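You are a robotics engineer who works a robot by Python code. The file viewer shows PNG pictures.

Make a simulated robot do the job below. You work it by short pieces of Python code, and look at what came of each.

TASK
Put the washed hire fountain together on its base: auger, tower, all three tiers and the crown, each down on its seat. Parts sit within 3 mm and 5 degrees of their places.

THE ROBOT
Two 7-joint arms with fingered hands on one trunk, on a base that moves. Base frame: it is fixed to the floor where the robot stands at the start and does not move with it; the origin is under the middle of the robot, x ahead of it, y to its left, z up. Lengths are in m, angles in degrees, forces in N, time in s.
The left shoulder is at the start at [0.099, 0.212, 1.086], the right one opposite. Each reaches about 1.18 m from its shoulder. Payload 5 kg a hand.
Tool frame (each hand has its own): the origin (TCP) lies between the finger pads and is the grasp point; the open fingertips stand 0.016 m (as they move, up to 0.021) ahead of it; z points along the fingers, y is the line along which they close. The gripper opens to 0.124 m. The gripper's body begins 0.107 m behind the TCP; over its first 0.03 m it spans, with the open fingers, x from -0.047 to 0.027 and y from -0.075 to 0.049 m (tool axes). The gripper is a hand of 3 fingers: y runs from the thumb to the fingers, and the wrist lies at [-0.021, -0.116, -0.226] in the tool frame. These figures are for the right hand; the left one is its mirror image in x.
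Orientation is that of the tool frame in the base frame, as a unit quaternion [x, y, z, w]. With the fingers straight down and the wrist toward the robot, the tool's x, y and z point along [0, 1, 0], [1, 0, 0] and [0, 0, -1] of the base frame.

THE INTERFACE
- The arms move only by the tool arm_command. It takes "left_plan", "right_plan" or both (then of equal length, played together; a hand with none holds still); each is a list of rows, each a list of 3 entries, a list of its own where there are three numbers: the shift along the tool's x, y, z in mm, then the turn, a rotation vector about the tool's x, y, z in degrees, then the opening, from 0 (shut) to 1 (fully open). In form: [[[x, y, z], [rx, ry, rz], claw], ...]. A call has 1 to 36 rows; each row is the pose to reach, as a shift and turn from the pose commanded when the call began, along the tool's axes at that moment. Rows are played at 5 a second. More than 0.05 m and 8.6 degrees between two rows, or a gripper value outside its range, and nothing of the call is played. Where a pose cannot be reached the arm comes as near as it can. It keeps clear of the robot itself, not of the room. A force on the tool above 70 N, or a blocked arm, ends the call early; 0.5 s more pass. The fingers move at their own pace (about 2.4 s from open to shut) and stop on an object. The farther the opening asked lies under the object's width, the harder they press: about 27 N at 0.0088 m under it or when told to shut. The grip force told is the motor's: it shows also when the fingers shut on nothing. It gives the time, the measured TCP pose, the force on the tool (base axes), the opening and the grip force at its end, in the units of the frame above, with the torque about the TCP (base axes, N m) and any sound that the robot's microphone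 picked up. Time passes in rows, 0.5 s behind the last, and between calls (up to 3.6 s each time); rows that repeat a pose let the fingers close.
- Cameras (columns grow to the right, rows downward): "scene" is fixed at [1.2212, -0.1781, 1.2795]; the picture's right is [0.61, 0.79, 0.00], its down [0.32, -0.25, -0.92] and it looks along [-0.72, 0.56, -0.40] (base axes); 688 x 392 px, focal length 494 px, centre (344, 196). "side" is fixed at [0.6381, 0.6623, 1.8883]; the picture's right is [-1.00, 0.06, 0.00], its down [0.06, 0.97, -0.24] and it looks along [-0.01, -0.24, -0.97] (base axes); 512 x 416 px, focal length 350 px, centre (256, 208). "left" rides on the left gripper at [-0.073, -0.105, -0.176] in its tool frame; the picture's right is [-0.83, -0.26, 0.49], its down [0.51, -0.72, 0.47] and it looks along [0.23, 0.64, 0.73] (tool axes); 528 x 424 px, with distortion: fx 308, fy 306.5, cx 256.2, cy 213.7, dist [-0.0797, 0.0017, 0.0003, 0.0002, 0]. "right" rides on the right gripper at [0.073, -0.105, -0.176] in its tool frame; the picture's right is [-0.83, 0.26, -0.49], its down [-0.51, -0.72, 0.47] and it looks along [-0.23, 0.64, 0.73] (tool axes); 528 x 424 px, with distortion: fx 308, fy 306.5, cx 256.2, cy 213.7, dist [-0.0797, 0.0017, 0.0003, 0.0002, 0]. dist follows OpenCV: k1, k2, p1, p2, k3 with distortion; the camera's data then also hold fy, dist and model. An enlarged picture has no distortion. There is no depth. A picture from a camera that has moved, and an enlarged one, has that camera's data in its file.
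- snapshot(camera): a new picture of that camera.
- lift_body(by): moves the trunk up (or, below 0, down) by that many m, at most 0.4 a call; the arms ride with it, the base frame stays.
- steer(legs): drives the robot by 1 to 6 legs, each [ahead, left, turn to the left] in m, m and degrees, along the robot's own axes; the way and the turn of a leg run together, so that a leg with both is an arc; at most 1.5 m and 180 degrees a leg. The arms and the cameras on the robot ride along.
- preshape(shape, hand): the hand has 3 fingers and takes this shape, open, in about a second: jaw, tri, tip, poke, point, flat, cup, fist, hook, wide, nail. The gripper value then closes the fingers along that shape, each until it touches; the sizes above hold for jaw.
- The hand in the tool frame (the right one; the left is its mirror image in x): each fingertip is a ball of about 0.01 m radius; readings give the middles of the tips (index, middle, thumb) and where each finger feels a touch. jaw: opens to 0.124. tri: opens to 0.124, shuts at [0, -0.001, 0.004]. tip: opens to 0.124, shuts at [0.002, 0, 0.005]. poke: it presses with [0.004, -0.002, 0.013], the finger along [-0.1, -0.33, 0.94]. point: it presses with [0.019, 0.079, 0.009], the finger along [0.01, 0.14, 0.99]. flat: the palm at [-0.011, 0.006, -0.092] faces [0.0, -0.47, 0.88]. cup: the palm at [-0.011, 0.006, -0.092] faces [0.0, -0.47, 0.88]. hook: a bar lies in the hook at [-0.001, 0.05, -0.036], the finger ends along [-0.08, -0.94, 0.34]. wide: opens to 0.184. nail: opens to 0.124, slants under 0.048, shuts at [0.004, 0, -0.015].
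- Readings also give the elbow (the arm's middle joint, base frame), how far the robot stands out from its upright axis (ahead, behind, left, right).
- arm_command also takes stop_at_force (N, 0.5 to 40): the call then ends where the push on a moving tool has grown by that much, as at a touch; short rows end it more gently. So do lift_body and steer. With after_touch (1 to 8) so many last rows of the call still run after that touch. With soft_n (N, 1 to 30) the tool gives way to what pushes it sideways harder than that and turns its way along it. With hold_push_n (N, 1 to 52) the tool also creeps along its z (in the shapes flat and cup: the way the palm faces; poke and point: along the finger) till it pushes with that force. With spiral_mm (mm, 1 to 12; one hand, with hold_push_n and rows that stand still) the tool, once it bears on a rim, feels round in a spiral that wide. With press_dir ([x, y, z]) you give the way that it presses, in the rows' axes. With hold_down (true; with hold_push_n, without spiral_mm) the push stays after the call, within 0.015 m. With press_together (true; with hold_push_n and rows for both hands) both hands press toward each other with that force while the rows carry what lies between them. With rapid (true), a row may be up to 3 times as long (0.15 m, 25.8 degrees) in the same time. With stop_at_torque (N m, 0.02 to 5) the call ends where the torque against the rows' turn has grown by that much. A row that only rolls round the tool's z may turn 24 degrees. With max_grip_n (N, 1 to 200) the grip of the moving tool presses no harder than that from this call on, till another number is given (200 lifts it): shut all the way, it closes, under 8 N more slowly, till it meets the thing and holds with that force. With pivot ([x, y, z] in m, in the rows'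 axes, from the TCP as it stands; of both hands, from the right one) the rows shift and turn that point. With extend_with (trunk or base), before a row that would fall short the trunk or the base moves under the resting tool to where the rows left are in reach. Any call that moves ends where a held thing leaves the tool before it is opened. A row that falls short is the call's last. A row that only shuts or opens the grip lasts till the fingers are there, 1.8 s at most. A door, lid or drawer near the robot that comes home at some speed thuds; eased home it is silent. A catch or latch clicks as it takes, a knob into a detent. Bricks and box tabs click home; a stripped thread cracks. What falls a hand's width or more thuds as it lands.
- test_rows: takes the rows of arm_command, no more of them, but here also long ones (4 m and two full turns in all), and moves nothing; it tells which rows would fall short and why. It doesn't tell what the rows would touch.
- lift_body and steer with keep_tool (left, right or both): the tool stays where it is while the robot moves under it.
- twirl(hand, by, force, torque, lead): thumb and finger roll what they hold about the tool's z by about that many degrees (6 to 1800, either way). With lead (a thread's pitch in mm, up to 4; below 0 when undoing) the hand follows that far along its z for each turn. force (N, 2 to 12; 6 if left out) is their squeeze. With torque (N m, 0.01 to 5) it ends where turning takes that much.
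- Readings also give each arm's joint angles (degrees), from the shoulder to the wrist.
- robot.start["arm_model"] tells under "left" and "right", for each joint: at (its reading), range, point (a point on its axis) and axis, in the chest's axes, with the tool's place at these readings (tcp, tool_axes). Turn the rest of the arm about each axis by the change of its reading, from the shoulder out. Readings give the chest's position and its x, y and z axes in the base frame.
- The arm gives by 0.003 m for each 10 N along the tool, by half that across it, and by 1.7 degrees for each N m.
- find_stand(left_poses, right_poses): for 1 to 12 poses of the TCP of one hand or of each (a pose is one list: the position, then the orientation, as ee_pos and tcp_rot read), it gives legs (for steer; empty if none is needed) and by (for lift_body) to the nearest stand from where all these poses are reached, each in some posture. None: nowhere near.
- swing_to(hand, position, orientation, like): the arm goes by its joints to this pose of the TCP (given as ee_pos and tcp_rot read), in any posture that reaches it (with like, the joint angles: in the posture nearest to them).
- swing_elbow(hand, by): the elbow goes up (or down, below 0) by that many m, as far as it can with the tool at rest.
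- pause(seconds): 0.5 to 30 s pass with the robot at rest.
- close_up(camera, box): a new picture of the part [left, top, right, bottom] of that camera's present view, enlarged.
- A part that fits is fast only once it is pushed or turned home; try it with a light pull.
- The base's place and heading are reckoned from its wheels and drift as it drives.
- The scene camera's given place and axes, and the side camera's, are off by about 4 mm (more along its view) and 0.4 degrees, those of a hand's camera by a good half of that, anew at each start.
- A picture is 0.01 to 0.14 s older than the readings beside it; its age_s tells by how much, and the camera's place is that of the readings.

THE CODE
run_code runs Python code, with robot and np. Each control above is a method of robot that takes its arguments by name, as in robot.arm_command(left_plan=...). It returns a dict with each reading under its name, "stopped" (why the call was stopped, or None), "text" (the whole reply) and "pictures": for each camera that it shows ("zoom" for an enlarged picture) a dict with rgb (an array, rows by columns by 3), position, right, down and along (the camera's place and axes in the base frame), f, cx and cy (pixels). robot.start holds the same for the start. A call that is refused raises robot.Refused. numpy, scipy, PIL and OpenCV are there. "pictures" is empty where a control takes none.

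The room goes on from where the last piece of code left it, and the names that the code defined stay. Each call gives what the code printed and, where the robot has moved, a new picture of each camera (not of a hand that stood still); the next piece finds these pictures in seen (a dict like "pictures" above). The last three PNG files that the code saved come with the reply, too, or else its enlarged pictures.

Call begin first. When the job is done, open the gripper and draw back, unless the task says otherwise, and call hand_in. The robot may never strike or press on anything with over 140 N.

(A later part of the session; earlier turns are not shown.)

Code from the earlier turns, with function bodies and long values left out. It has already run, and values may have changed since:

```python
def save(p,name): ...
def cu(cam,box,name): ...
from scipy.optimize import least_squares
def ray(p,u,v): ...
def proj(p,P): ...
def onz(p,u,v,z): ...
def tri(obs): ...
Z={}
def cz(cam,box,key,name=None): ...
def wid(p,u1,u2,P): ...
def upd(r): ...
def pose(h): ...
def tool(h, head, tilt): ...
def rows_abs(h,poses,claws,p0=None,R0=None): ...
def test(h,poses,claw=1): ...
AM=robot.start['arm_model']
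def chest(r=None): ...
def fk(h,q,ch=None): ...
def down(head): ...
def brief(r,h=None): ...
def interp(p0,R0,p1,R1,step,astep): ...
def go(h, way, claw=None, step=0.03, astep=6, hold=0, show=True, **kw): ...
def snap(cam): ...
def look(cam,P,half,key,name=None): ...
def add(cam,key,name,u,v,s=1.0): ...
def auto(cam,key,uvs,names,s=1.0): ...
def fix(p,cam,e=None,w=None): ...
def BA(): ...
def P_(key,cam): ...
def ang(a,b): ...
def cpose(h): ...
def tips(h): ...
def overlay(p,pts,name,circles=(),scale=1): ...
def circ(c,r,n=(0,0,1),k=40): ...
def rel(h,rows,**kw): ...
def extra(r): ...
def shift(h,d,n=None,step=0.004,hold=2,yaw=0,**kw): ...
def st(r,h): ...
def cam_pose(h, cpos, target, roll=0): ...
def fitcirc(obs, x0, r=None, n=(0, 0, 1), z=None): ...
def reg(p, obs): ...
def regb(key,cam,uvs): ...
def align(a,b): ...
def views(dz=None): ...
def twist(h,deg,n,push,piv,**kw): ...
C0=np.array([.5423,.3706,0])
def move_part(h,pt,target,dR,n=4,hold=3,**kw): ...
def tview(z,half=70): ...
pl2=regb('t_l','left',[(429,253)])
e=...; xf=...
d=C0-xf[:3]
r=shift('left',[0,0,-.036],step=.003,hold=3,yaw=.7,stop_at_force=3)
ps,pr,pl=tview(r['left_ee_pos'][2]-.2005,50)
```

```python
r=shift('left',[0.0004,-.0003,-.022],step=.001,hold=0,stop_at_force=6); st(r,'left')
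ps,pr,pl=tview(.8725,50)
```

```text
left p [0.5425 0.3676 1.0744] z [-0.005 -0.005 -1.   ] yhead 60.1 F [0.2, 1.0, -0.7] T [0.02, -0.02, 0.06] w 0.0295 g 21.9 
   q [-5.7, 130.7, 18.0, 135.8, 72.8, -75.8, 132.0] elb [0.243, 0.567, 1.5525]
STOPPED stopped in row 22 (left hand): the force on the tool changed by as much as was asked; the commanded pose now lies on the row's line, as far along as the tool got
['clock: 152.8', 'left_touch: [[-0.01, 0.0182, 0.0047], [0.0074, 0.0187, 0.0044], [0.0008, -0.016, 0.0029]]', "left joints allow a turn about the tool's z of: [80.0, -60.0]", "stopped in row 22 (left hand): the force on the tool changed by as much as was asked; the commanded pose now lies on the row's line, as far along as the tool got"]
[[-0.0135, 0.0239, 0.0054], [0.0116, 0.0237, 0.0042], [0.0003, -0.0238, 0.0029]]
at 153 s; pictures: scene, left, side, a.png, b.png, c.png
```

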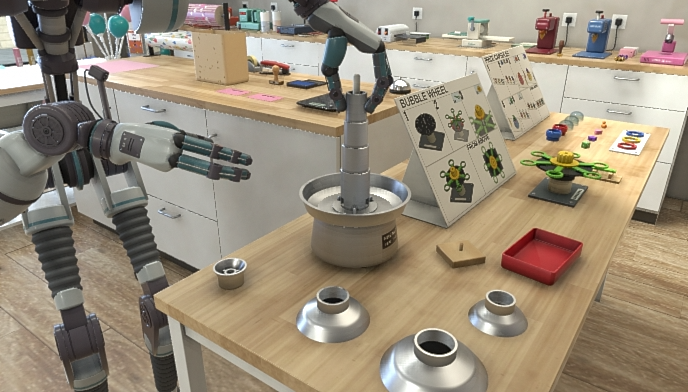

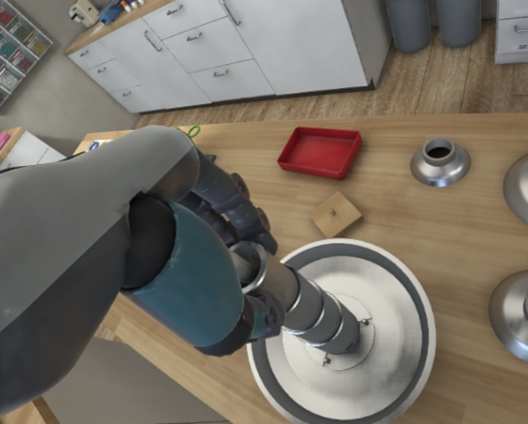

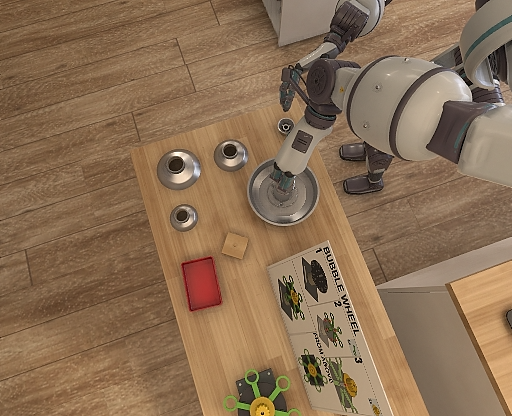

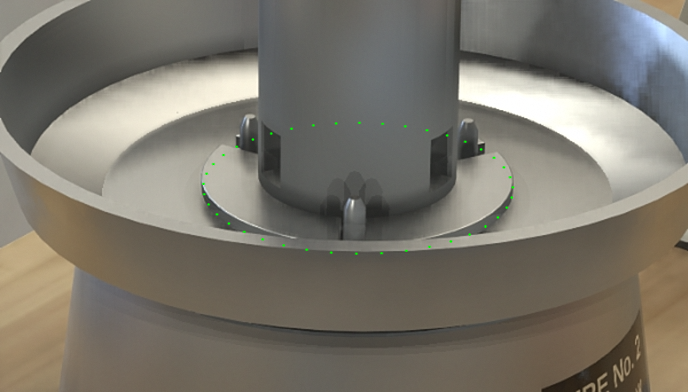

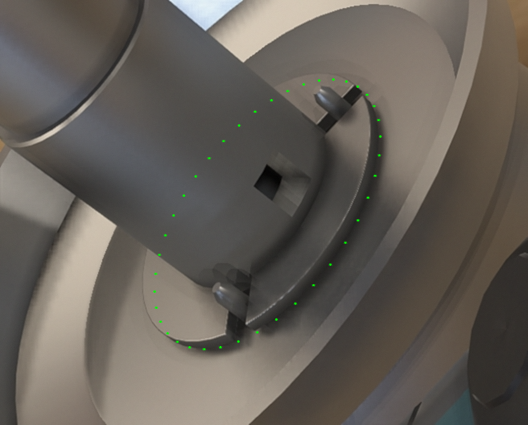

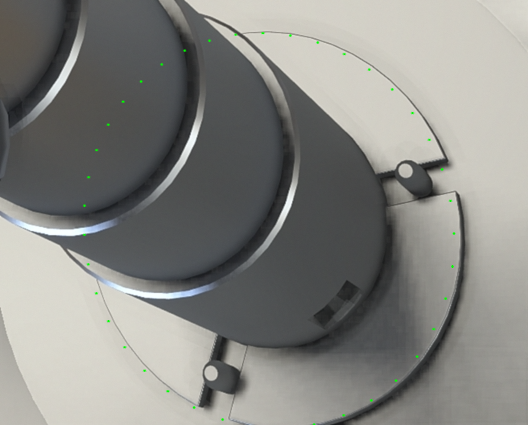

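```python
r=rel('left',[[[0,0,0],[0,0,0],c] for c in (.25,.3,.4,.5,.55,.55,.55)])
r=shift('left',[0,0,.12],step=.01,hold=1)
look('scene',[.542,.371,1.0],135,'tw_s','a.png')
r=go('left',[([.72,.38,1.19],down(20)),([.76,.36,1.08],down(20))],hold=3)
look('left',[.875,.24,.82],60,'big_l','b.png'); look('left',[.859,.409,.81],50,'sm_l'); look('left',[.698,.2,.82],60,'mid_l','c.png')
```

```text
left p [0.759  0.3621 1.0789] z [-0.001 -0.002 -1.   ] yhead 20.4 F [-0.6, 0.2, 0.5] T [-0.01, -0.01, 0.01] w 0.0672 g 0.1 
   q [-20.1, 132.8, 27.2, 108.2, 71.1, -47.3, 84.3] elb [0.3118, 0.5502, 1.5105]
at 162 s; pictures: scene, left, side, a.png, b.png, c.png
```

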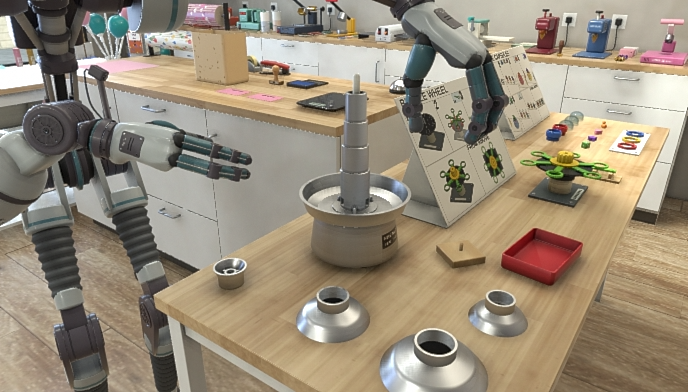

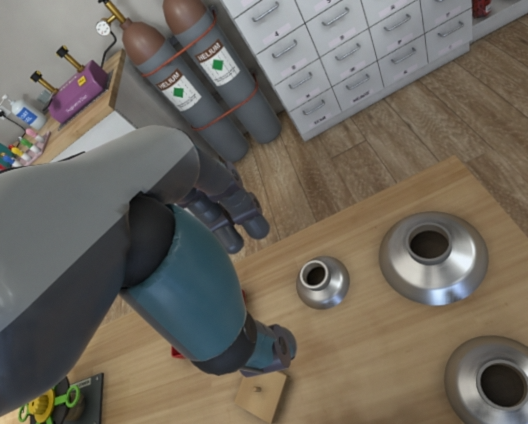

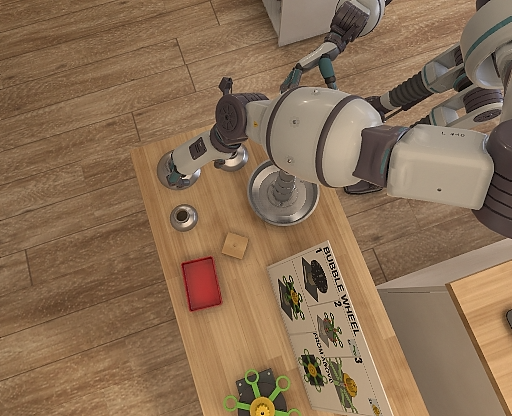

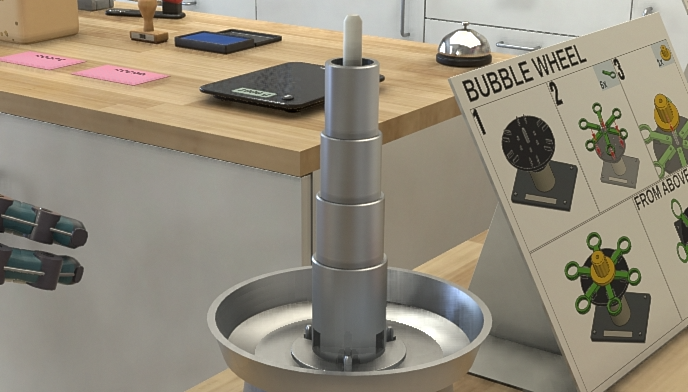

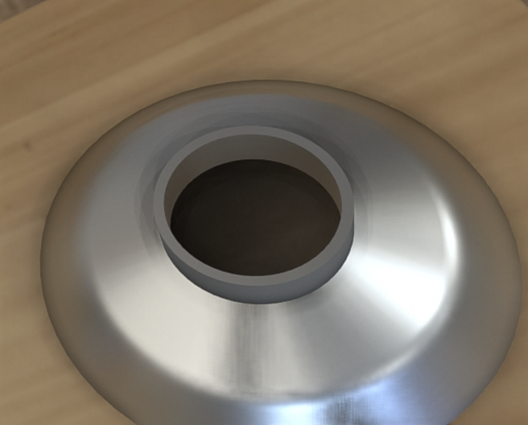

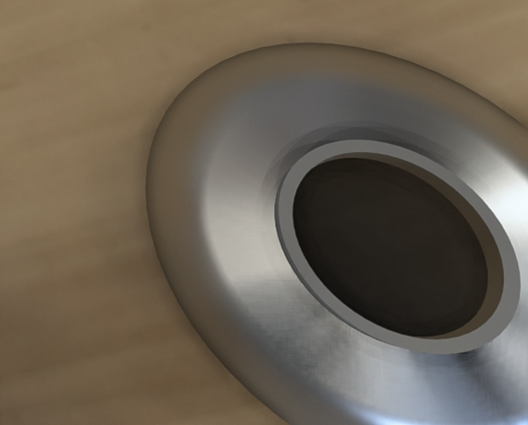

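```python
look('scene',[.875,.24,.81],60,'big_s','a.png'); look('scene',[.698,.2,.81],57,'mid_s','b.png'); look('scene',[.859,.409,.81],57,'sm_s','c.png')
```

```text
at 162 s; pictures: a.png, b.png, c.png
```

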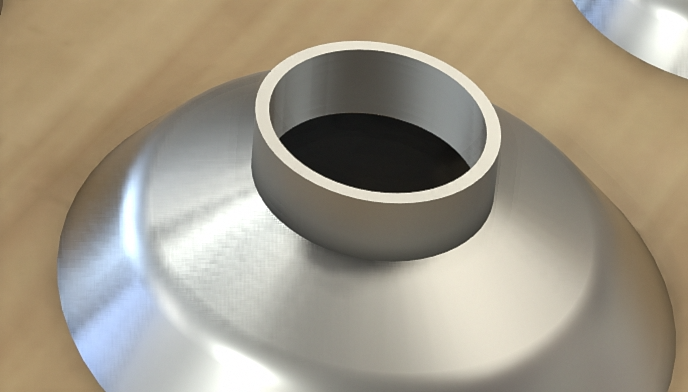

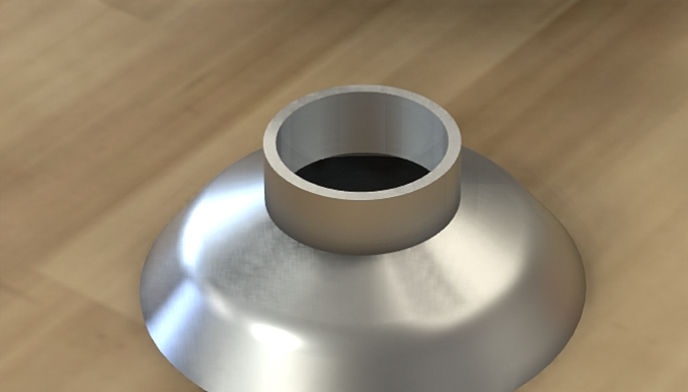

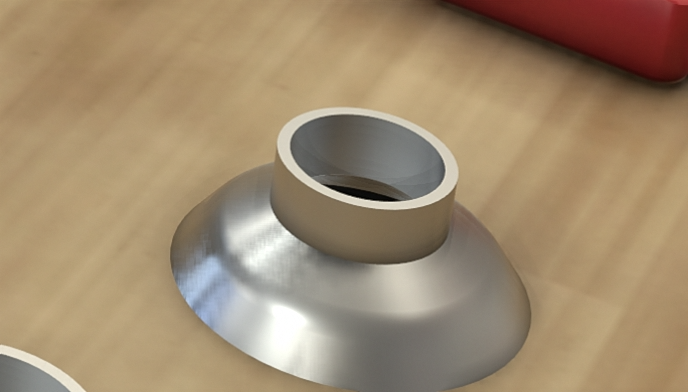

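```python
save(Z['sm_l'],'a.png'); look('side',[.507,.119,.81],42,'cr_t','b.png'); look('scene',[.507,.119,.80],57,'cr_s','c.png')
```

```text
at 162 s; pictures: a.png, b.png, c.png
```

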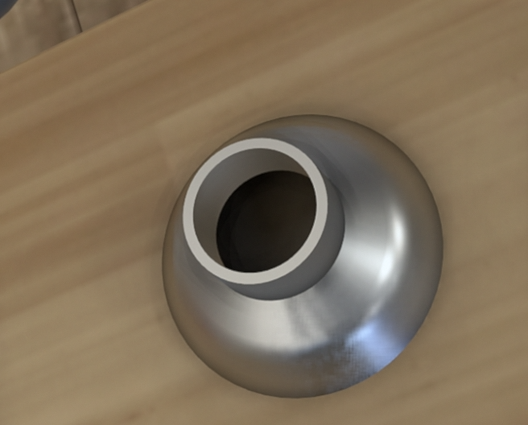

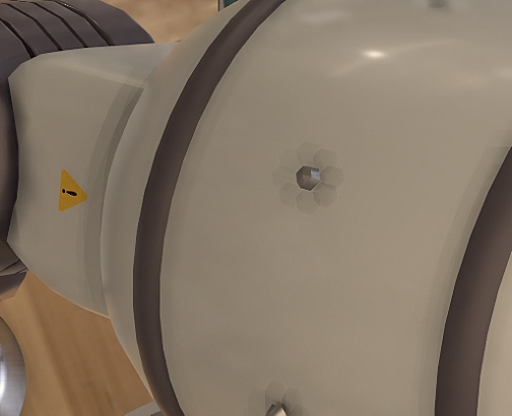

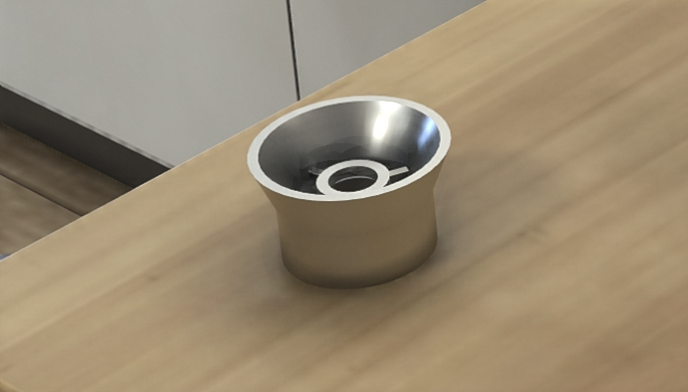

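```python
TI={}
D={'big':dict(si=[(270,104),(355,50),(487,137),(398,193)],so=[(255,103),(355,41),(501,138),(398,203)],sb=[(398,261),(300,232),(470,238)],li=[(164,204),(250,134),(341,209),(254,276)],lb=[(258,304)],x0=[.873,.242,.828,.026],sk=[(41,262),(260,80),(521,290)],sks=[(58,260),(676,330)]),
   'mid':dict(si=[(276,142),(362,92),(448,140),(362,192)],so=[(263,142),(362,85),(461,140),(362,200)],sb=[(362,254),(290,236),(435,235)],li=[(293,210),(352,158),(503,277),(436,338)],lb=[],x0=[.697,.202,.824,.023],sk=[(146,185),(305,43),(215,360)],sks=[(139,290),(586,285)]),
   'sm':dict(si=[(289,146),(352,114),(446,171),(384,202)],so=[(276,145),(350,107),(459,172),(386,210)],sb=[(384,264),(300,241),(435,252)],li=[(193,215),(260,148),(317,205),(250,273)],lb=[(265,300)],x0=[.858,.41,.818,.02],sk=[(162,265),(310,114),(443,245),(296,398)],sks=[(170,258),(532,318)])}
for k,d in D.items():
    ps=P_(k+'_s','scene'); pl=P_(k+'_l','left')
    x,e=fitcirc([(ps,d['si']),(pl,d['li'])],d['x0'])
    xo,e2=fitcirc([(ps,d['so'])],np.r_[x[:3],x[3]+.003],z=x[2])
    zs=np.arange(x[2]-.03,x[2]-.01,.0002)
    errs=[sum(np.linalg.norm(proj(ps,circ([xo[0],xo[1],z],xo[3],k=720))-uv,axis=1).min()**2 for uv in d['sb']) for z in zs]
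    xs,e3=fitcirc([(ps,d['sks']),(pl,d['sk'])],[x[0],x[1],.778,.06])
    print(k,'bore',x,round(e,1),'outer',xo,round(e2,1),'collar h',x[2]-zs[np.argmin(errs)],'skirt',xs,round(e3,1))
    TI[k]=dict(c=x[:3],ri=x[3],ro=xo[3],h=x[2]-zs[np.argmin(errs)],rs=xs[3])
ps=P_('tw_s','scene')
for v,u1,u2 in[(64,325,379),(138,322,383),(200,317,385),(261,313,387)]:
    o,dd=ray(ps,(u1+u2)/2,v); t=((C0-o)[:2]@dd[:2])/(dd[:2]@dd[:2]); q=o+t*dd; print(q,wid(ps,u1,u2,q)/2)
```

```text
big bore [0.8768 0.2421 0.8303 0.0252] 1.6 outer [0.8768 0.2423 0.8303 0.0286] 0.7 collar h 0.016600000000001502 skirt [0.8774 0.242  0.7772 0.0741] 1.7
mid bore [0.6996 0.2014 0.8242 0.0219] 3.3 outer [0.6993 0.2011 0.8242 0.0256] 0.6 collar h 0.016600000000001502 skirt [0.6994 0.2005 0.7741 0.06  ] 0.5
sm bore [0.8601 0.4093 0.819  0.0194] 1.1 outer [0.8601 0.4094 0.819  0.0228] 0.4 collar h 0.01680000000000148 skirt [0.8602 0.4096 0.7795 0.046 ] 0.9
[0.5427 0.371  1.0923] 0.018753395288580495
[0.5431 0.3716 1.0396] 0.021701214649130517
[0.5427 0.3711 0.9934] 0.02469733618359029
[0.5425 0.3708 0.9461] 0.02744071880868268
at 162 s; pictures: none, as the robot has not moved
```

```python
r=go('left',[([.74,.42,1.25],down(15)),([.52,.72,1.33],down(0))],hold=1)
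cb=TI['big']['c']
for head in (45,60,75):
    R=tool('right',head,45)
    way=[([.55,.10,1.10],R),([cb[0],cb[1],.95],R),([cb[0],cb[1],.825],R),([cb[0],cb[1],1.2],R),([.5425,.3707,1.2],R),([.5425,.3707,.96],R),([.5425-.12*np.cos(np.radians(head)),.3707-.12*np.sin(np.radians(head)),1.03],R)]
    print(head,test('right',way))
```

```text
left p [0.5241 0.7185 1.3316] z [ 0.003 -0.    -1.   ] yhead -0.5 F [-0.2, -0.1, -0.2] T [0.01, 0.01, -0.01] w 0.0672 g 0.1 
   q [35.6, 81.0, 33.6, 92.6, 82.3, -99.5, -2.7] elb [0.1029, 0.6843, 1.2399]
45 right hand would fall short: row 1, 2, 3, 4, 5, 6, 7 (row 1: the arm would meet the robot's body; short by 0.126 m and 44.0 degrees; another posture of the arm reaches the last pose; with extend_with the robot looks for a place from which the rows are in reach)
right fingertips at the last pose, as now bent (base frame): [[0.514, 0.243, 1.034], [0.503, 0.23, 1.015], [0.408, 0.338, 1.029]]
60 right hand would fall short: row 1, 2, 3, 4, 5, 6, 7 (row 1: joint 4, 5 at its end (1 is at the shoulder); short by 0.117 m and 30.0 degrees; another posture of the arm reaches the last pose; with extend_with the robot looks for a place from which the rows are in reach)
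right fingertips at the last pose, as now bent (base frame): [[0.548, 0.24, 1.034], [0.541, 0.224, 1.015], [0.421, 0.305, 1.029]]
75 right hand would fall short: row 1, 2 (row 1: joint 4, 5 at its end (1 is at the shoulder); short by 0.092 m and 19.0 degrees; another posture of the arm reaches the last pose; with extend_with the robot looks for a place from which the rows are in reach)
right fingertips at the last pose, as now bent (base frame): [[0.582, 0.246, 1.034], [0.579, 0.229, 1.015], [0.442, 0.275, 1.029]]
at 167 s; pictures: scene, left, side
```

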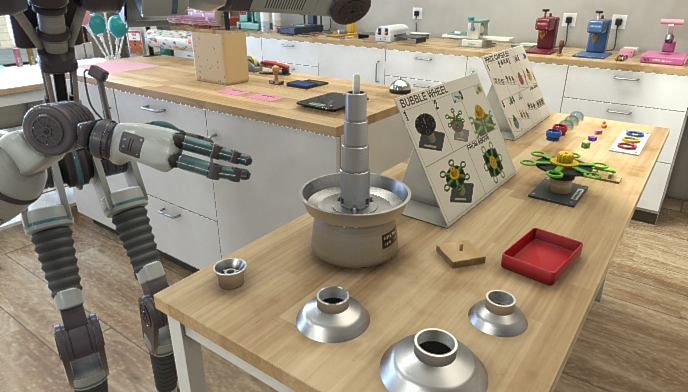

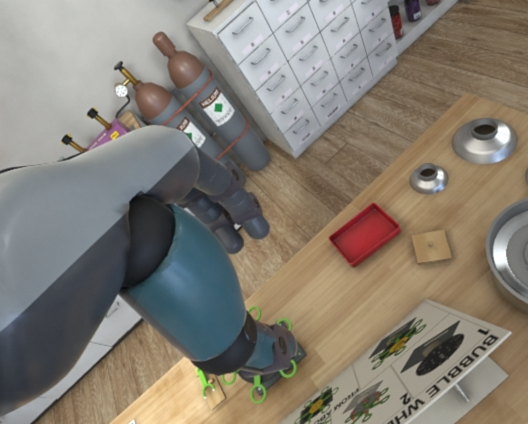

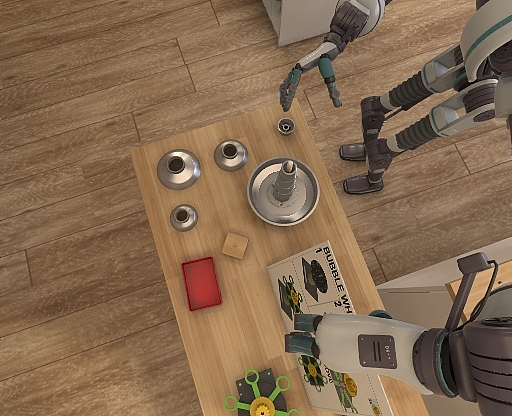

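```python
def ik(h,p,R,q0,w=0.0005):
    lo,hi=np.array(AM[h]['range']).T
    def res(q):
        P,T,_=fk(h,q); return np.r_[(P-p)*10,(T*R.inv()).as_rotvec()*3,(q-q0)*w*.1]
    s=least_squares(res,np.clip(q0,lo+1,hi-1),bounds=(lo,hi),max_nfev=60)
    P,T,pts=fk(h,s.x); return s.x,np.linalg.norm(P-p)+(T*R.inv()).magnitude()*.2,pts,min((s.x-lo).min(),(hi-s.x).min())
rng=np.random.default_rng(0)
def sols(h,p,R,n=25):
    lo,hi=np.array(AM[h]['range']).T; out=[]
    for i in range(n):
        q,e,pts,m=ik(h,np.array(p),R,rng.uniform(lo,hi)*.8)
        if e<.002: out.append((m,q,pts))
    out.sort(key=lambda t:-t[0]); return out
R=tool('right',60,45)
for pp in ([cb[0],cb[1],.825],[.5425,.3707,1.2],[.5425,.3707,.96]):
    print(pp)
    for m,q,pts in sols('right',pp,R)[:8]: print('  %.0f'%m,q.round(0),'elb',pts[3].round(2))
```

```text
[np.float64(0.8768396505530915), np.float64(0.24205693208882909), 0.825]
  29 [ 82.   6. -83.  70.   8. -54. 131.] elb [ 0.47 -0.23  1.04]
  27 [ 72.   4. -68.  70.   1. -55. 119.] elb [ 0.43 -0.21  0.99]
  26 [ 70.   3. -64.  70.  -1. -55. 115.] elb [ 0.42 -0.2   0.97]
  25 [ 68.   2. -60.  70.  -3. -55. 111.] elb [ 0.41 -0.19  0.96]
  24 [ 66.   1. -57.  70.  -4. -55. 109.] elb [ 0.4  -0.19  0.95]
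  22 [ 64.  -1. -53.  70.  -6. -54. 106.] elb [ 0.39 -0.18  0.94]
  16 [ 57.  -7. -40.  70. -12. -53.  93.] elb [ 0.35 -0.13  0.91]
  8 [ 52. -15. -27.  70. -17. -50.  82.] elb [ 0.31 -0.08  0.9 ]
[0.5425, 0.3707, 1.2]
  17 [ 134.   -6.  -97.  112. -127.   90.  -12.] elb [ 0.5  -0.13  1.45]
  16 [ 138.   -7.  -99.  112. -125.   87.   -9.] elb [ 0.49 -0.12  1.48]
  16 [ 139.   -7. -100.  112. -124.   85.   -8.] elb [ 0.48 -0.12  1.49]
  12 [123.  -6. -89. 112.  45. -99. 160.] elb [ 0.52 -0.13  1.37]
  9 [ 113.   -6.  -83.  112.   37. -106.  153.] elb [ 0.53 -0.13  1.3 ]
  6 [ 108.   -7.  -80.  112.   32. -109.  147.] elb [ 0.53 -0.12  1.25]
  4 [ 104.   -8.  -77.  112.   28. -111.  144.] elb [ 0.52 -0.11  1.23]
  3 [ 102.   -8.  -76.  112.   26. -112.  141.] elb [ 0.52 -0.11  1.21]
[0.5425, 0.3707, 0.96]
  16 [ 90.  -4. -97. 108.  11. -99. 152.] elb [ 0.49 -0.14  1.1 ]
  13 [ 50. -10. -68. 108. -24. -94. 109.] elb [ 0.29 -0.1   0.88]
  12 [ 49. -11. -66. 108. -25. -94. 108.] elb [ 0.27 -0.09  0.88]
  11 [ 44. -12. -64. 108. 151.  91. -77.] elb [ 0.24 -0.08  0.86]
  10 [ 43. -13. -63. 108. -29. -91. 102.] elb [ 0.24 -0.07  0.86]
  7 [ 38. -16. -60. 108. -33. -88.  97.] elb [ 0.2  -0.05  0.86]
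  6 [ 126.  -17. -122.  108. -141.   81.    8.] elb [ 0.5  -0.05  1.37]
  6 [ 36. -17. -58. 108. 145.  86. -86.] elb [ 0.18 -0.04  0.85]
at 167 s; pictures: none, as the robot has not moved
```

```python
for head in (80,95):
    R=tool('right',head,45)
    path=[[.70,.0,1.1],[cb[0],cb[1],.95],[cb[0],cb[1],.825],[cb[0],cb[1],1.2],[.70,.3,1.2],[.5425,.3707,1.2],[.5425,.3707,.96],[.70,.2,.82],[.86,.41,.815]]
    S=[s for s in sols('right',path[1],R,30) if s[2][3][2]>1.1][:4]
    for m,q,pts in S:
        print(head,'start',q.round(0))
        for pp in path:
            q2,e,pts,m=ik('right',np.array(pp),R,q); print('    ',np.round(pp,2),'e%.3f m%.0f'%(e,m),q2.round(0),pts[3].round(2))
        break
    print([ (s[1].round(0),s[2][3].round(2)) for s in S])
```

```text
80 start [ 99.  13. -94.  77.  34. -38. 117.]
     [0.7 0.  1.1] e0.000 m21 [109.  51. -92. 123.  42. -49. 116.] [ 0.39 -0.56  1.27]
     [0.88 0.24 0.95] e0.000 m36 [ 99.  13. -94.  77.  34. -38. 117.] [ 0.52 -0.29  1.18]
     [0.88 0.24 0.82] e0.000 m33 [ 90.  10. -94.  68.  24. -31. 119.] [ 0.5  -0.26  1.1 ]
     [0.88 0.24 1.2 ] e0.000 m38 [115.  15. -87.  82.  55. -50. 106.] [ 0.53 -0.3   1.31]
     [0.7 0.3 1.2] e0.000 m37 [115.  14. -85. 105.  44. -67. 126.] [ 0.53 -0.29  1.31]
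     [0.54 0.37 1.2 ] e0.000 m26 [116.   3. -85. 116.  40. -83. 141.] [ 0.54 -0.2   1.32]
     [0.54 0.37 0.96] e0.000 m27 [ 91.   4. -96. 111.  13. -78. 140.] [ 0.5  -0.21  1.11]
     [0.7  0.2  0.82] e0.000 m42 [ 82.  24. -93. 100.   7. -49. 130.] [ 0.45 -0.37  1.06]
     [0.86 0.41 0.82] e0.000 m13 [ 89. -10. -96.  47.  24. -31. 121.] [ 0.48 -0.09  1.1 ]
[(array([ 99.,  13., -94.,  77.,  34., -38., 117.]), array([ 0.52, -0.29,  1.18])), (array([ 89.,  13., -78.,  77.,  31., -44., 103.]), array([ 0.5 , -0.28,  1.1 ])), (array([ 106.,   12., -104.,   77., -146.,   34.,  -54.]), array([ 0.53, -0.28,  1.22])), (array([ 107.,   12., -106.,   77., -146.,   34.,  -52.]), array([ 0.53, -0.28,  1.23]))]
95 start [ 95.  14. -86.  71.  59. -30.  77.]
     [0.7 0.  1.1] e0.000 m27 [101.  52. -81. 117.  62. -41.  84.] [ 0.38 -0.57  1.22]
     [0.88 0.24 0.95] e0.000 m37 [ 95.  14. -86.  71.  59. -30.  77.] [ 0.51 -0.29  1.15]
     [0.88 0.24 0.82] e0.000 m33 [ 88.  10. -89.  61.  59. -21.  72.] [ 0.49 -0.26  1.09]
     [0.88 0.24 1.2 ] e0.000 m38 [109.  15. -77.  76.  70. -46.  75.] [ 0.53 -0.3   1.27]
     [0.7 0.3 1.2] e0.000 m39 [109.  16. -78. 102.  52. -57. 103.] [ 0.53 -0.31  1.26]
     [0.54 0.37 1.2 ] e0.000 m29 [107.   7. -78. 115.  42. -73. 120.] [ 0.54 -0.23  1.25]
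     [0.54 0.37 0.96] e0.000 m32 [ 79.   9. -82. 111.  17. -66. 112.] [ 0.46 -0.25  1.03]
     [0.7  0.2  0.82] e0.000 m48 [ 73.  25. -79.  96.  26. -37.  94.] [ 0.41 -0.38  1.01]
     [0.86 0.41 0.82] e0.000 m13 [ 87. -10. -89.  40.  58. -20.  73.] [ 0.48 -0.09  1.09]
[(array([ 95.,  14., -86.,  71.,  59., -30.,  77.]), array([ 0.51, -0.29,  1.15])), (array([  94.,   14.,  -84.,   71., -122.,   31., -104.]), array([ 0.51, -0.29,  1.14])), (array([ 94.,  14., -83.,  71.,  58., -31.,  76.]), array([ 0.51, -0.29,  1.14])), (array([ 103.,   14.,  -98.,   71., -119.,   23.,  -94.]), array([ 0.52, -0.29,  1.2 ]))]
at 167 s; pictures: none, as the robot has not moved
```

```python
r=go('right',[([.55,.05,1.10],None),([.68,-.08,1.2],None)],hold=1)
RT=tool('right',85,45)
q,e,pts,m=ik('right',np.array([.70,-.06,1.2]),RT,np.array([109,51,-92,123,42,-49,116.])); print(q,e,m)
r=upd(robot.swing_to(hand='right',position=[.70,-.06,1.2],orientation=list(map(float,RT.as_quat())),like=list(map(float,q)))); st(r,'right')
R=RT
way=[([cb[0],cb[1],.95],R),([cb[0],cb[1],.825],R),([cb[0],cb[1],1.2],R),([.5425,.3707,1.2],R),([.5425,.3707,.96],R),([.53,.25,1.03],R)]
print(test('right',way))
```

```text
right p [ 0.6779 -0.0794  1.2014] z [ 0.     0.94  -0.341] yhead 0.0 F [-1.4, 0.6, 0.0] T [0.01, -0.02, 0.01] w 0.1238 g 0.1 
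   q [56.3, 44.4, -20.4, 121.8, -107.7, 51.7, -108.2] elb [0.2799, -0.5397, 1.013]
[117.4078  58.3797 -87.9209 121.3529  65.6405 -44.9447  95.6434] 4.923128148540932e-07 22.647134577288952
right p [ 0.7022 -0.0585  1.1995] z [ 0.063  0.705 -0.707] yhead -5.0 F [0.4, 0.5, 0.3] T [0.02, 0.0, 0.0] w 0.1238 g 0.0 
   q [118.5, 58.5, -89.1, 121.4, 65.7, -44.4, 96.0] elb [0.3392, -0.5998, 1.3135]
['clock: 175.5']
[[0.0087, 0.0712, 0.0038], [-0.016, 0.0725, 0.0054], [0.0004, -0.0724, 0.0017]]
every row is in reach
right fingertips at the last pose, as now bent (base frame): [[0.599, 0.251, 1.034], [0.598, 0.234, 1.016], [0.456, 0.256, 1.029]]
at 176 s; pictures: scene, right, side
```

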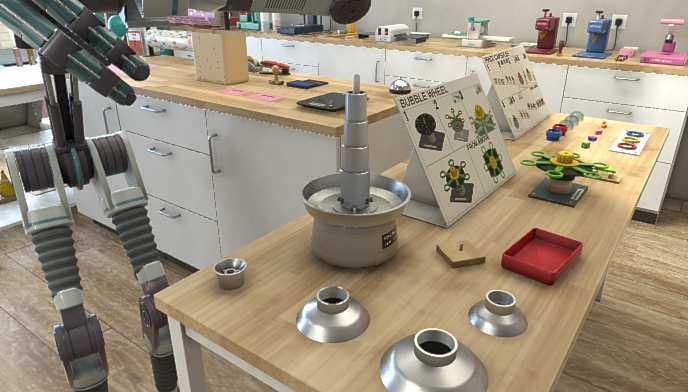

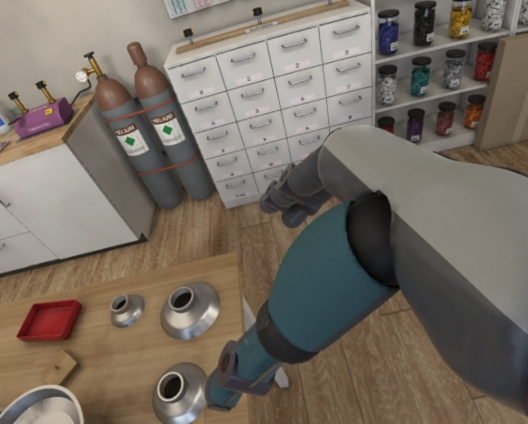

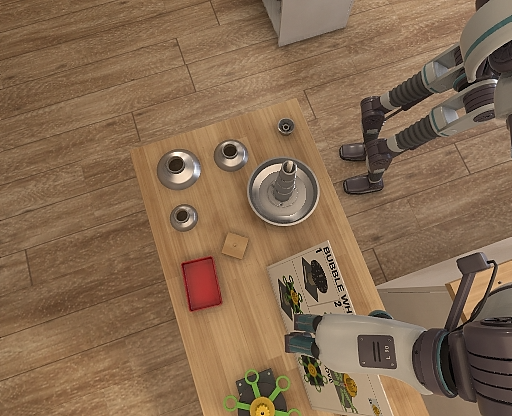

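```python
r=upd(robot.preshape(shape='tip',hand='right'))
r=go('right',[([.80,.12,1.05],RT),([cb[0],cb[1],.95],RT),([cb[0],cb[1],.87],RT)],claw=.65,hold=4); print(r['right_fingertips'])
look('scene',cb+[0,0,.06],130,'g_s','a.png'); look('right',cb,120,'g_r','b.png'); look('side',cb,60,'g_t','c.png')
```

```text
right p [0.8751 0.2397 0.8705] z [ 0.062  0.704 -0.708] yhead -5.0 F [-0.3, 1.0, -0.6] T [0.0, 0.02, 0.01] w 0.0805 g 0.1 
   q [93.4, 12.6, -93.5, 71.1, 33.7, -29.6, 108.7] elb [0.5053, -0.2838, 1.1246]
[[-0.0004, 0.0484, 0.0047], [-0.0136, -0.0043, -0.0556], [0.0005, -0.0514, 0.0034]]
at 181 s; pictures: scene, right, side, a.png, b.png, c.png
```

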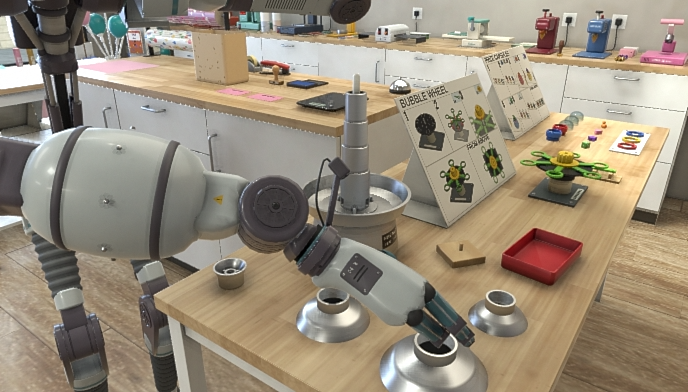

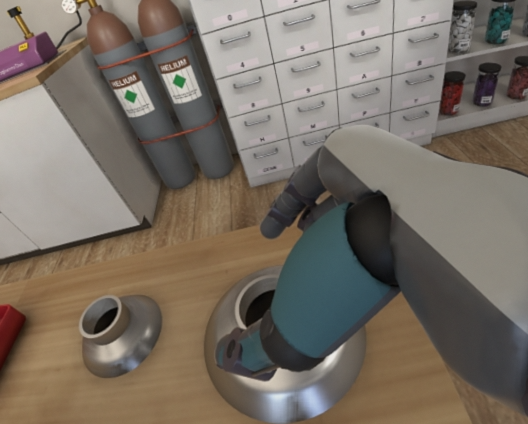

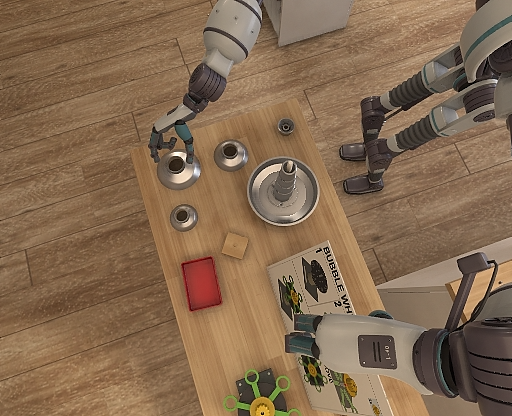

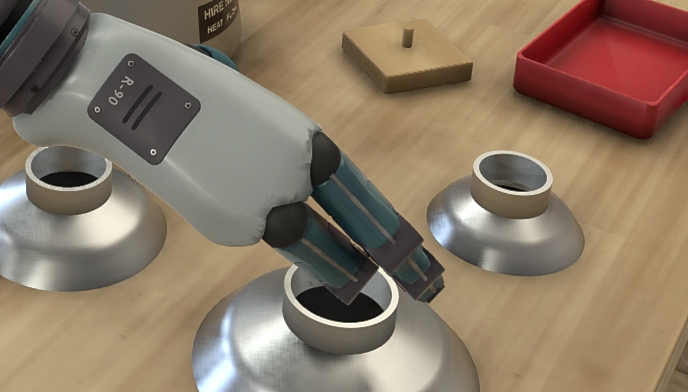

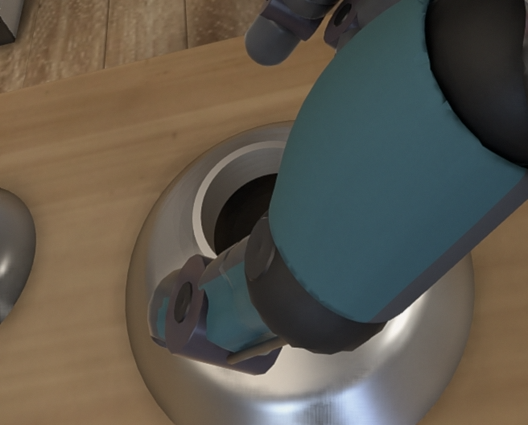

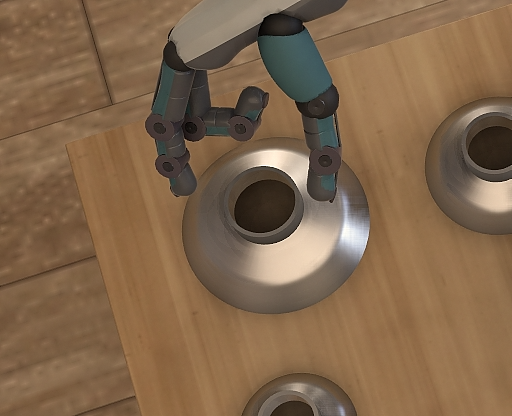

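```python
def tier_goal(k): 
    c=TI[k]['c']; return np.array([c[0],c[1],c[2]-.005])-RT.apply([0,0,.004])
pg=tier_goal('big')
r=go('right',[(pg+[0,0,.015],RT)],claw=.56,step=.01,hold=3)
p,R=pose('right')
r=shift('right',pg-p,step=.003,hold=3,stop_at_force=3); st(r,'right'); print(pg)
def gview(k):
    c=TI[k]['c']; out=[]
    for cam,half,n in(('scene',70,'a.png'),('right',110,'b.png'),('side',42,'c.png')):
        look(cam,c,half,'g_'+cam); p=P_('g_'+cam,cam); out.append(p)
        t=tips('right')
        overlay(p,[t[0],t[2]],n,[circ(c,TI[k]['ro'])]+[circ(x,.01,x-p['position'],20) for x in (t[0],t[2])])
    return out
gv=gview('big')
```

```text
right p [0.8756 0.2401 0.844 ] z [ 0.062  0.704 -0.708] yhead -5.0 F [-0.6, -0.4, -0.3] T [0.01, 0.0, -0.02] w 0.0684 g 0.1 
   q [91.6, 11.6, -93.9, 68.4, 32.0, -27.5, 109.3] elb [0.5015, -0.274, 1.1112]
right p [0.8768 0.2396 0.8272] z [ 0.062  0.704 -0.708] yhead -5.0 F [0.1, 0.2, 0.0] T [-0.02, -0.02, 0.03] w 0.0684 g 0.1 
   q [90.2, 11.0, -93.6, 66.7, 31.1, -26.4, 108.8] elb [0.4993, -0.2679, 1.1021]
['clock: 184.3', 'left_mean force: [-0.19, -0.45, -0.21]', 'right_mean force: [0.37, -0.08, 0.29]', "right joints allow a turn about the tool's z of: [100.0, -80.0]"]
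[[0.0001, 0.044, 0.0047], [-0.0129, -0.0038, -0.0562], [-0.0001, -0.0464, 0.0042]]
[0.8766 0.2392 0.8282]
at 184 s; pictures: scene, right, side, a.png, b.png, c.png
```

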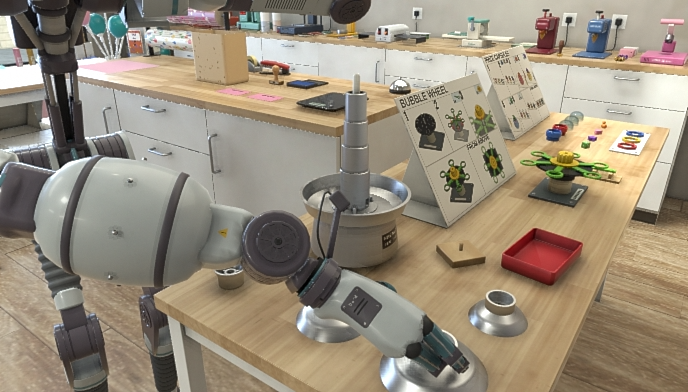

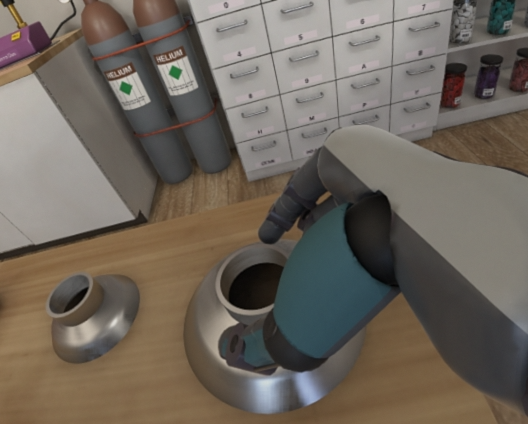

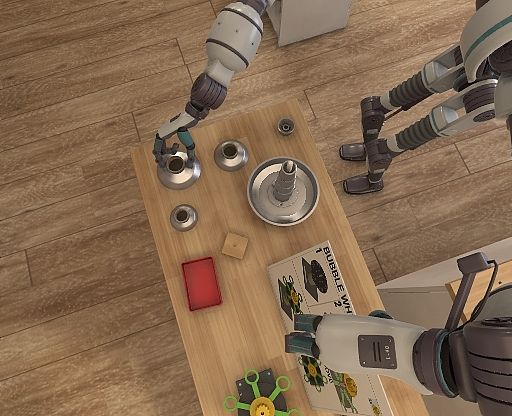

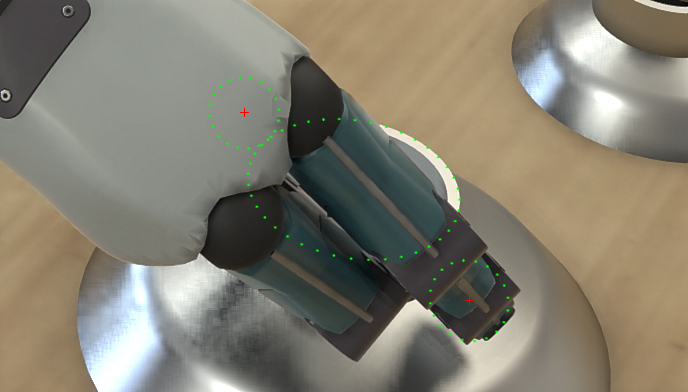

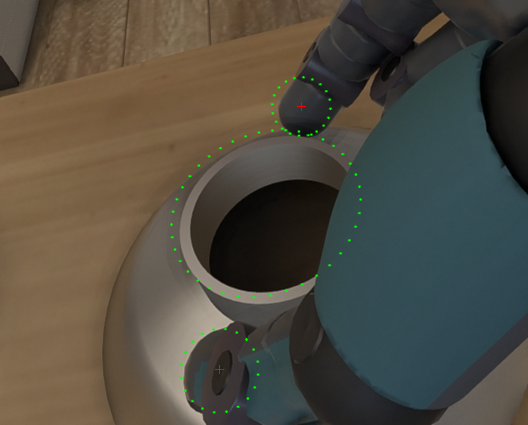

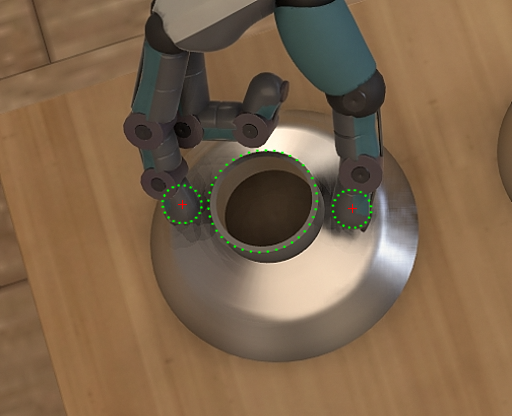

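```python
c=TI['big']['c']
x,e=fitcirc([(gv[1],[(180,233),(200,180),(240,149),(290,136),(335,146),(200,281),(255,304),(305,292)])],np.r_[c,.0286],r=TI['big']['ro']); print(x,e,x[:3]-c)
x2,e=fitcirc([(gv[1],[(180,233),(200,180),(240,149),(290,136),(335,146),(200,281),(255,304),(305,292)])],np.r_[c,.0286],r=TI['big']['ro'],z=c[2]); print(x2,e,x2[:3]-c)
t=tips('right'); print(t,(t[0]+t[2])/2-c)
```

```text
[0.8764 0.2398 0.8276 0.0286] 1.5898386309084878 [-0.0004 -0.0022 -0.0027]
[0.8748 0.2386 0.8303 0.0286] 3.1433526098229647 [-0.002  -0.0035  0.    ]
[[0.9209 0.2391 0.824 ]
 [0.8687 0.1913 0.8578]
 [0.8308 0.2465 0.8241]] [-0.001   0.0008 -0.0063]
at 184 s; pictures: none, as the robot has not moved
```

```python
r=shift('right',[0,-.001,0],n=1,hold=1)
r=rel('right',[[[0,0,0],[0,0,0],c] for c in (.52,.49,.46,.435,.41,.41,.41,.41)]); st(r,'right')
r=shift('right',[0,0,.012],step=.002,hold=4); st(r,'right')
gv=gview('big')
```

```text
right p [0.8779 0.2378 0.8266] z [ 0.062  0.704 -0.708] yhead -4.9 F [0.3, 0.0, 0.2] T [0.0, -0.01, 0.0] w 0.0532 g 4.6 
   q [90.2, 11.1, -93.6, 66.8, 31.1, -26.3, 108.8] elb [0.4991, -0.2698, 1.1011]
['clock: 187.1', 'left_mean force: [-0.07, 0.15, -0.06]', 'right_mean force: [-0.05, 0.02, -0.12]', 'right_touch: [[-0.0005, 0.0284, 0.0043], -, [0.0014, -0.0295, 0.0057]]', "right joints allow a turn about the tool's z of: [100.0, -80.0]"]
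[[0.0005, 0.0355, 0.0051], [-0.0129, -0.0046, -0.0664], [-0.0006, -0.0385, 0.0032]]
right p [0.8784 0.2391 0.8389] z [ 0.062  0.704 -0.708] yhead -5.0 F [-0.7, 0.3, -0.7] T [-0.01, 0.02, 0.0] w 0.0517 g 0.7 
   q [91.6, 11.5, -94.2, 68.1, 31.8, -27.1, 109.5] elb [0.5014, -0.2709, 1.1096]
['clock: 189.6', 'left_mean force: [0.03, -0.02, 0.09]', 'right_mean force: [0.01, -0.1, -1.17]', 'right_touch: [[-0.0012, 0.0275, 0.0041], -, [0.0007, -0.0291, 0.0044]]', "right joints allow a turn about the tool's z of: [100.0, -90.0]"]
[[0.0005, 0.0355, 0.0051], [-0.0129, -0.0033, -0.0603], [-0.0001, -0.0383, 0.0034]]
at 190 s; pictures: scene, right, side, a.png, b.png, c.png
```

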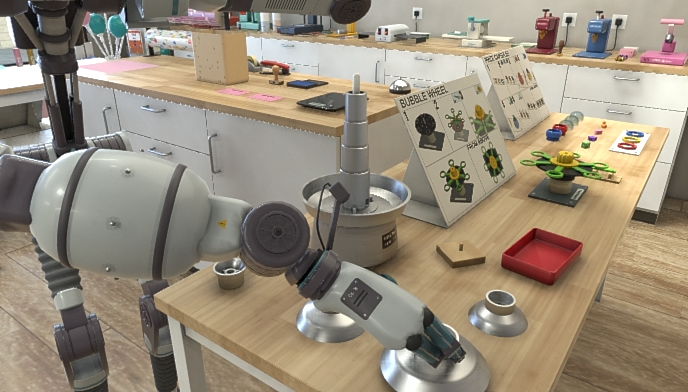

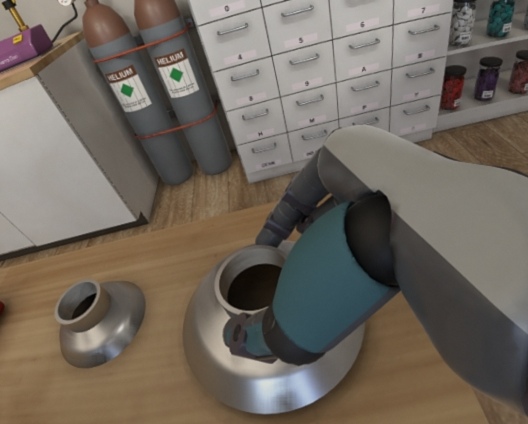

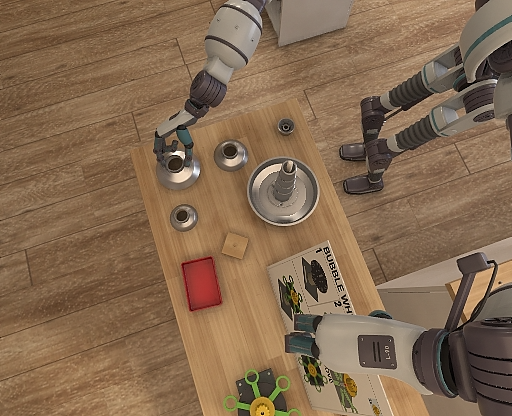

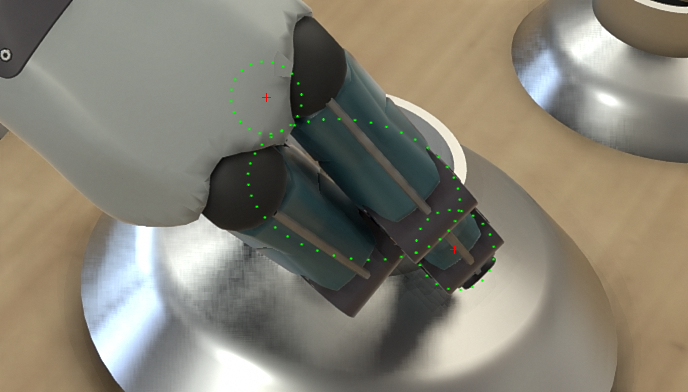

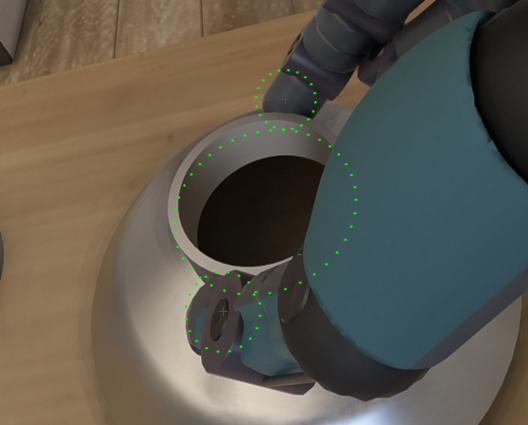

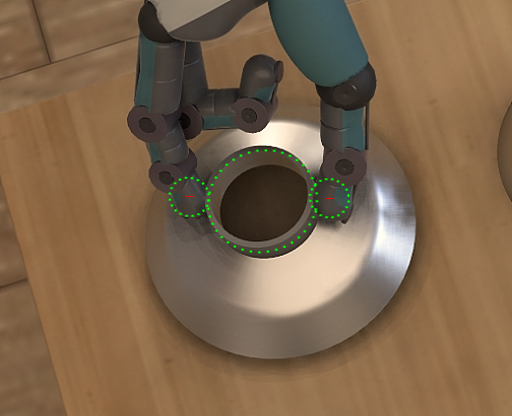

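```python
r=shift('right',[0,0,-.008],step=.002,hold=1)
r=rel('right',[[[0,0,0],[0,0,0],.365]]*8); st(r,'right')
r=shift('right',[0,0,.03],step=.003,hold=4); st(r,'right')
r=upd(robot.pause(seconds=2)); st(r,'right')
def hview(P,halfs=(90,120,42)):
    out=[]
    for cam,half,n in zip(('scene','right','side'),halfs,('a.png','b.png','c.png')):
        look(cam,P,half,'g_'+cam,n); out.append(P_('g_'+cam,cam))
    return out
gv=hview(pose('right')[0]-[0,0,.01])
```

```text
right p [0.8787 0.2397 0.8304] z [ 0.062  0.704 -0.708] yhead -5.0 F [0.2, -0.1, -2.0] T [-0.04, 0.0, 0.02] w 0.0488 g 10.2 
   q [91.0, 11.2, -94.1, 67.2, 31.4, -26.6, 109.3] elb [0.4985, -0.2656, 1.1057]
['clock: 193.1', 'left_mean force: [-0.09, 0.17, 0.1]', 'right_mean force: [-0.18, 0.21, -1.33]', 'right_touch: [[-0.0003, 0.0264, 0.0045], -, [0.0006, -0.0293, 0.0044]]', "right joints allow a turn about the tool's z of: [100.0, -80.0]"]
[[-0.0003, 0.0341, 0.0055], [-0.0131, -0.0028, -0.0697], [-0.0005, -0.0373, 0.0042]]
right p [0.8775 0.2372 0.8626] z [ 0.062  0.704 -0.708] yhead -5.0 F [0.7, 0.6, -1.4] T [0.03, 0.0, 0.03] w 0.0488 g 10.6 
   q [93.4, 12.3, -94.3, 70.1, 33.4, -28.5, 109.3] elb [0.5052, -0.2796, 1.1239]
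['clock: 196.0', 'left_mean force: [0.03, -0.07, -0.06]', 'right_mean force: [0.15, 0.04, -1.37]', 'right_touch: [[-0.0003, 0.0266, 0.0039], -, [0.0012, -0.0288, 0.0036]]', "right joints allow a turn about the tool's z of: [100.0, -90.0]"]
[[-0.0003, 0.0341, 0.0055], [-0.0131, -0.0028, -0.0697], [-0.0005, -0.0373, 0.0042]]
right p [0.8775 0.2373 0.8625] z [ 0.062  0.704 -0.708] yhead -5.0 F [-1.0, 0.3, -0.6] T [0.02, 0.01, -0.01] w 0.0488 g 10.4 
   q [93.3, 12.3, -94.3, 70.1, 33.4, -28.5, 109.3] elb [0.5052, -0.2796, 1.1239]
['clock: 198.0', 'left_mean force: [0.05, 0.02, -0.14]', 'right_mean force: [0.04, 0.07, -1.38]', 'right_touch: [[-0.0006, 0.0274, 0.0039], -, [0.0002, -0.0293, 0.0037]]']
[[-0.0003, 0.0341, 0.0055], [-0.0131, -0.0028, -0.0697], [-0.0005, -0.0373, 0.0042]]
at 198 s; pictures: scene, right, side, a.png, b.png, c.png
```

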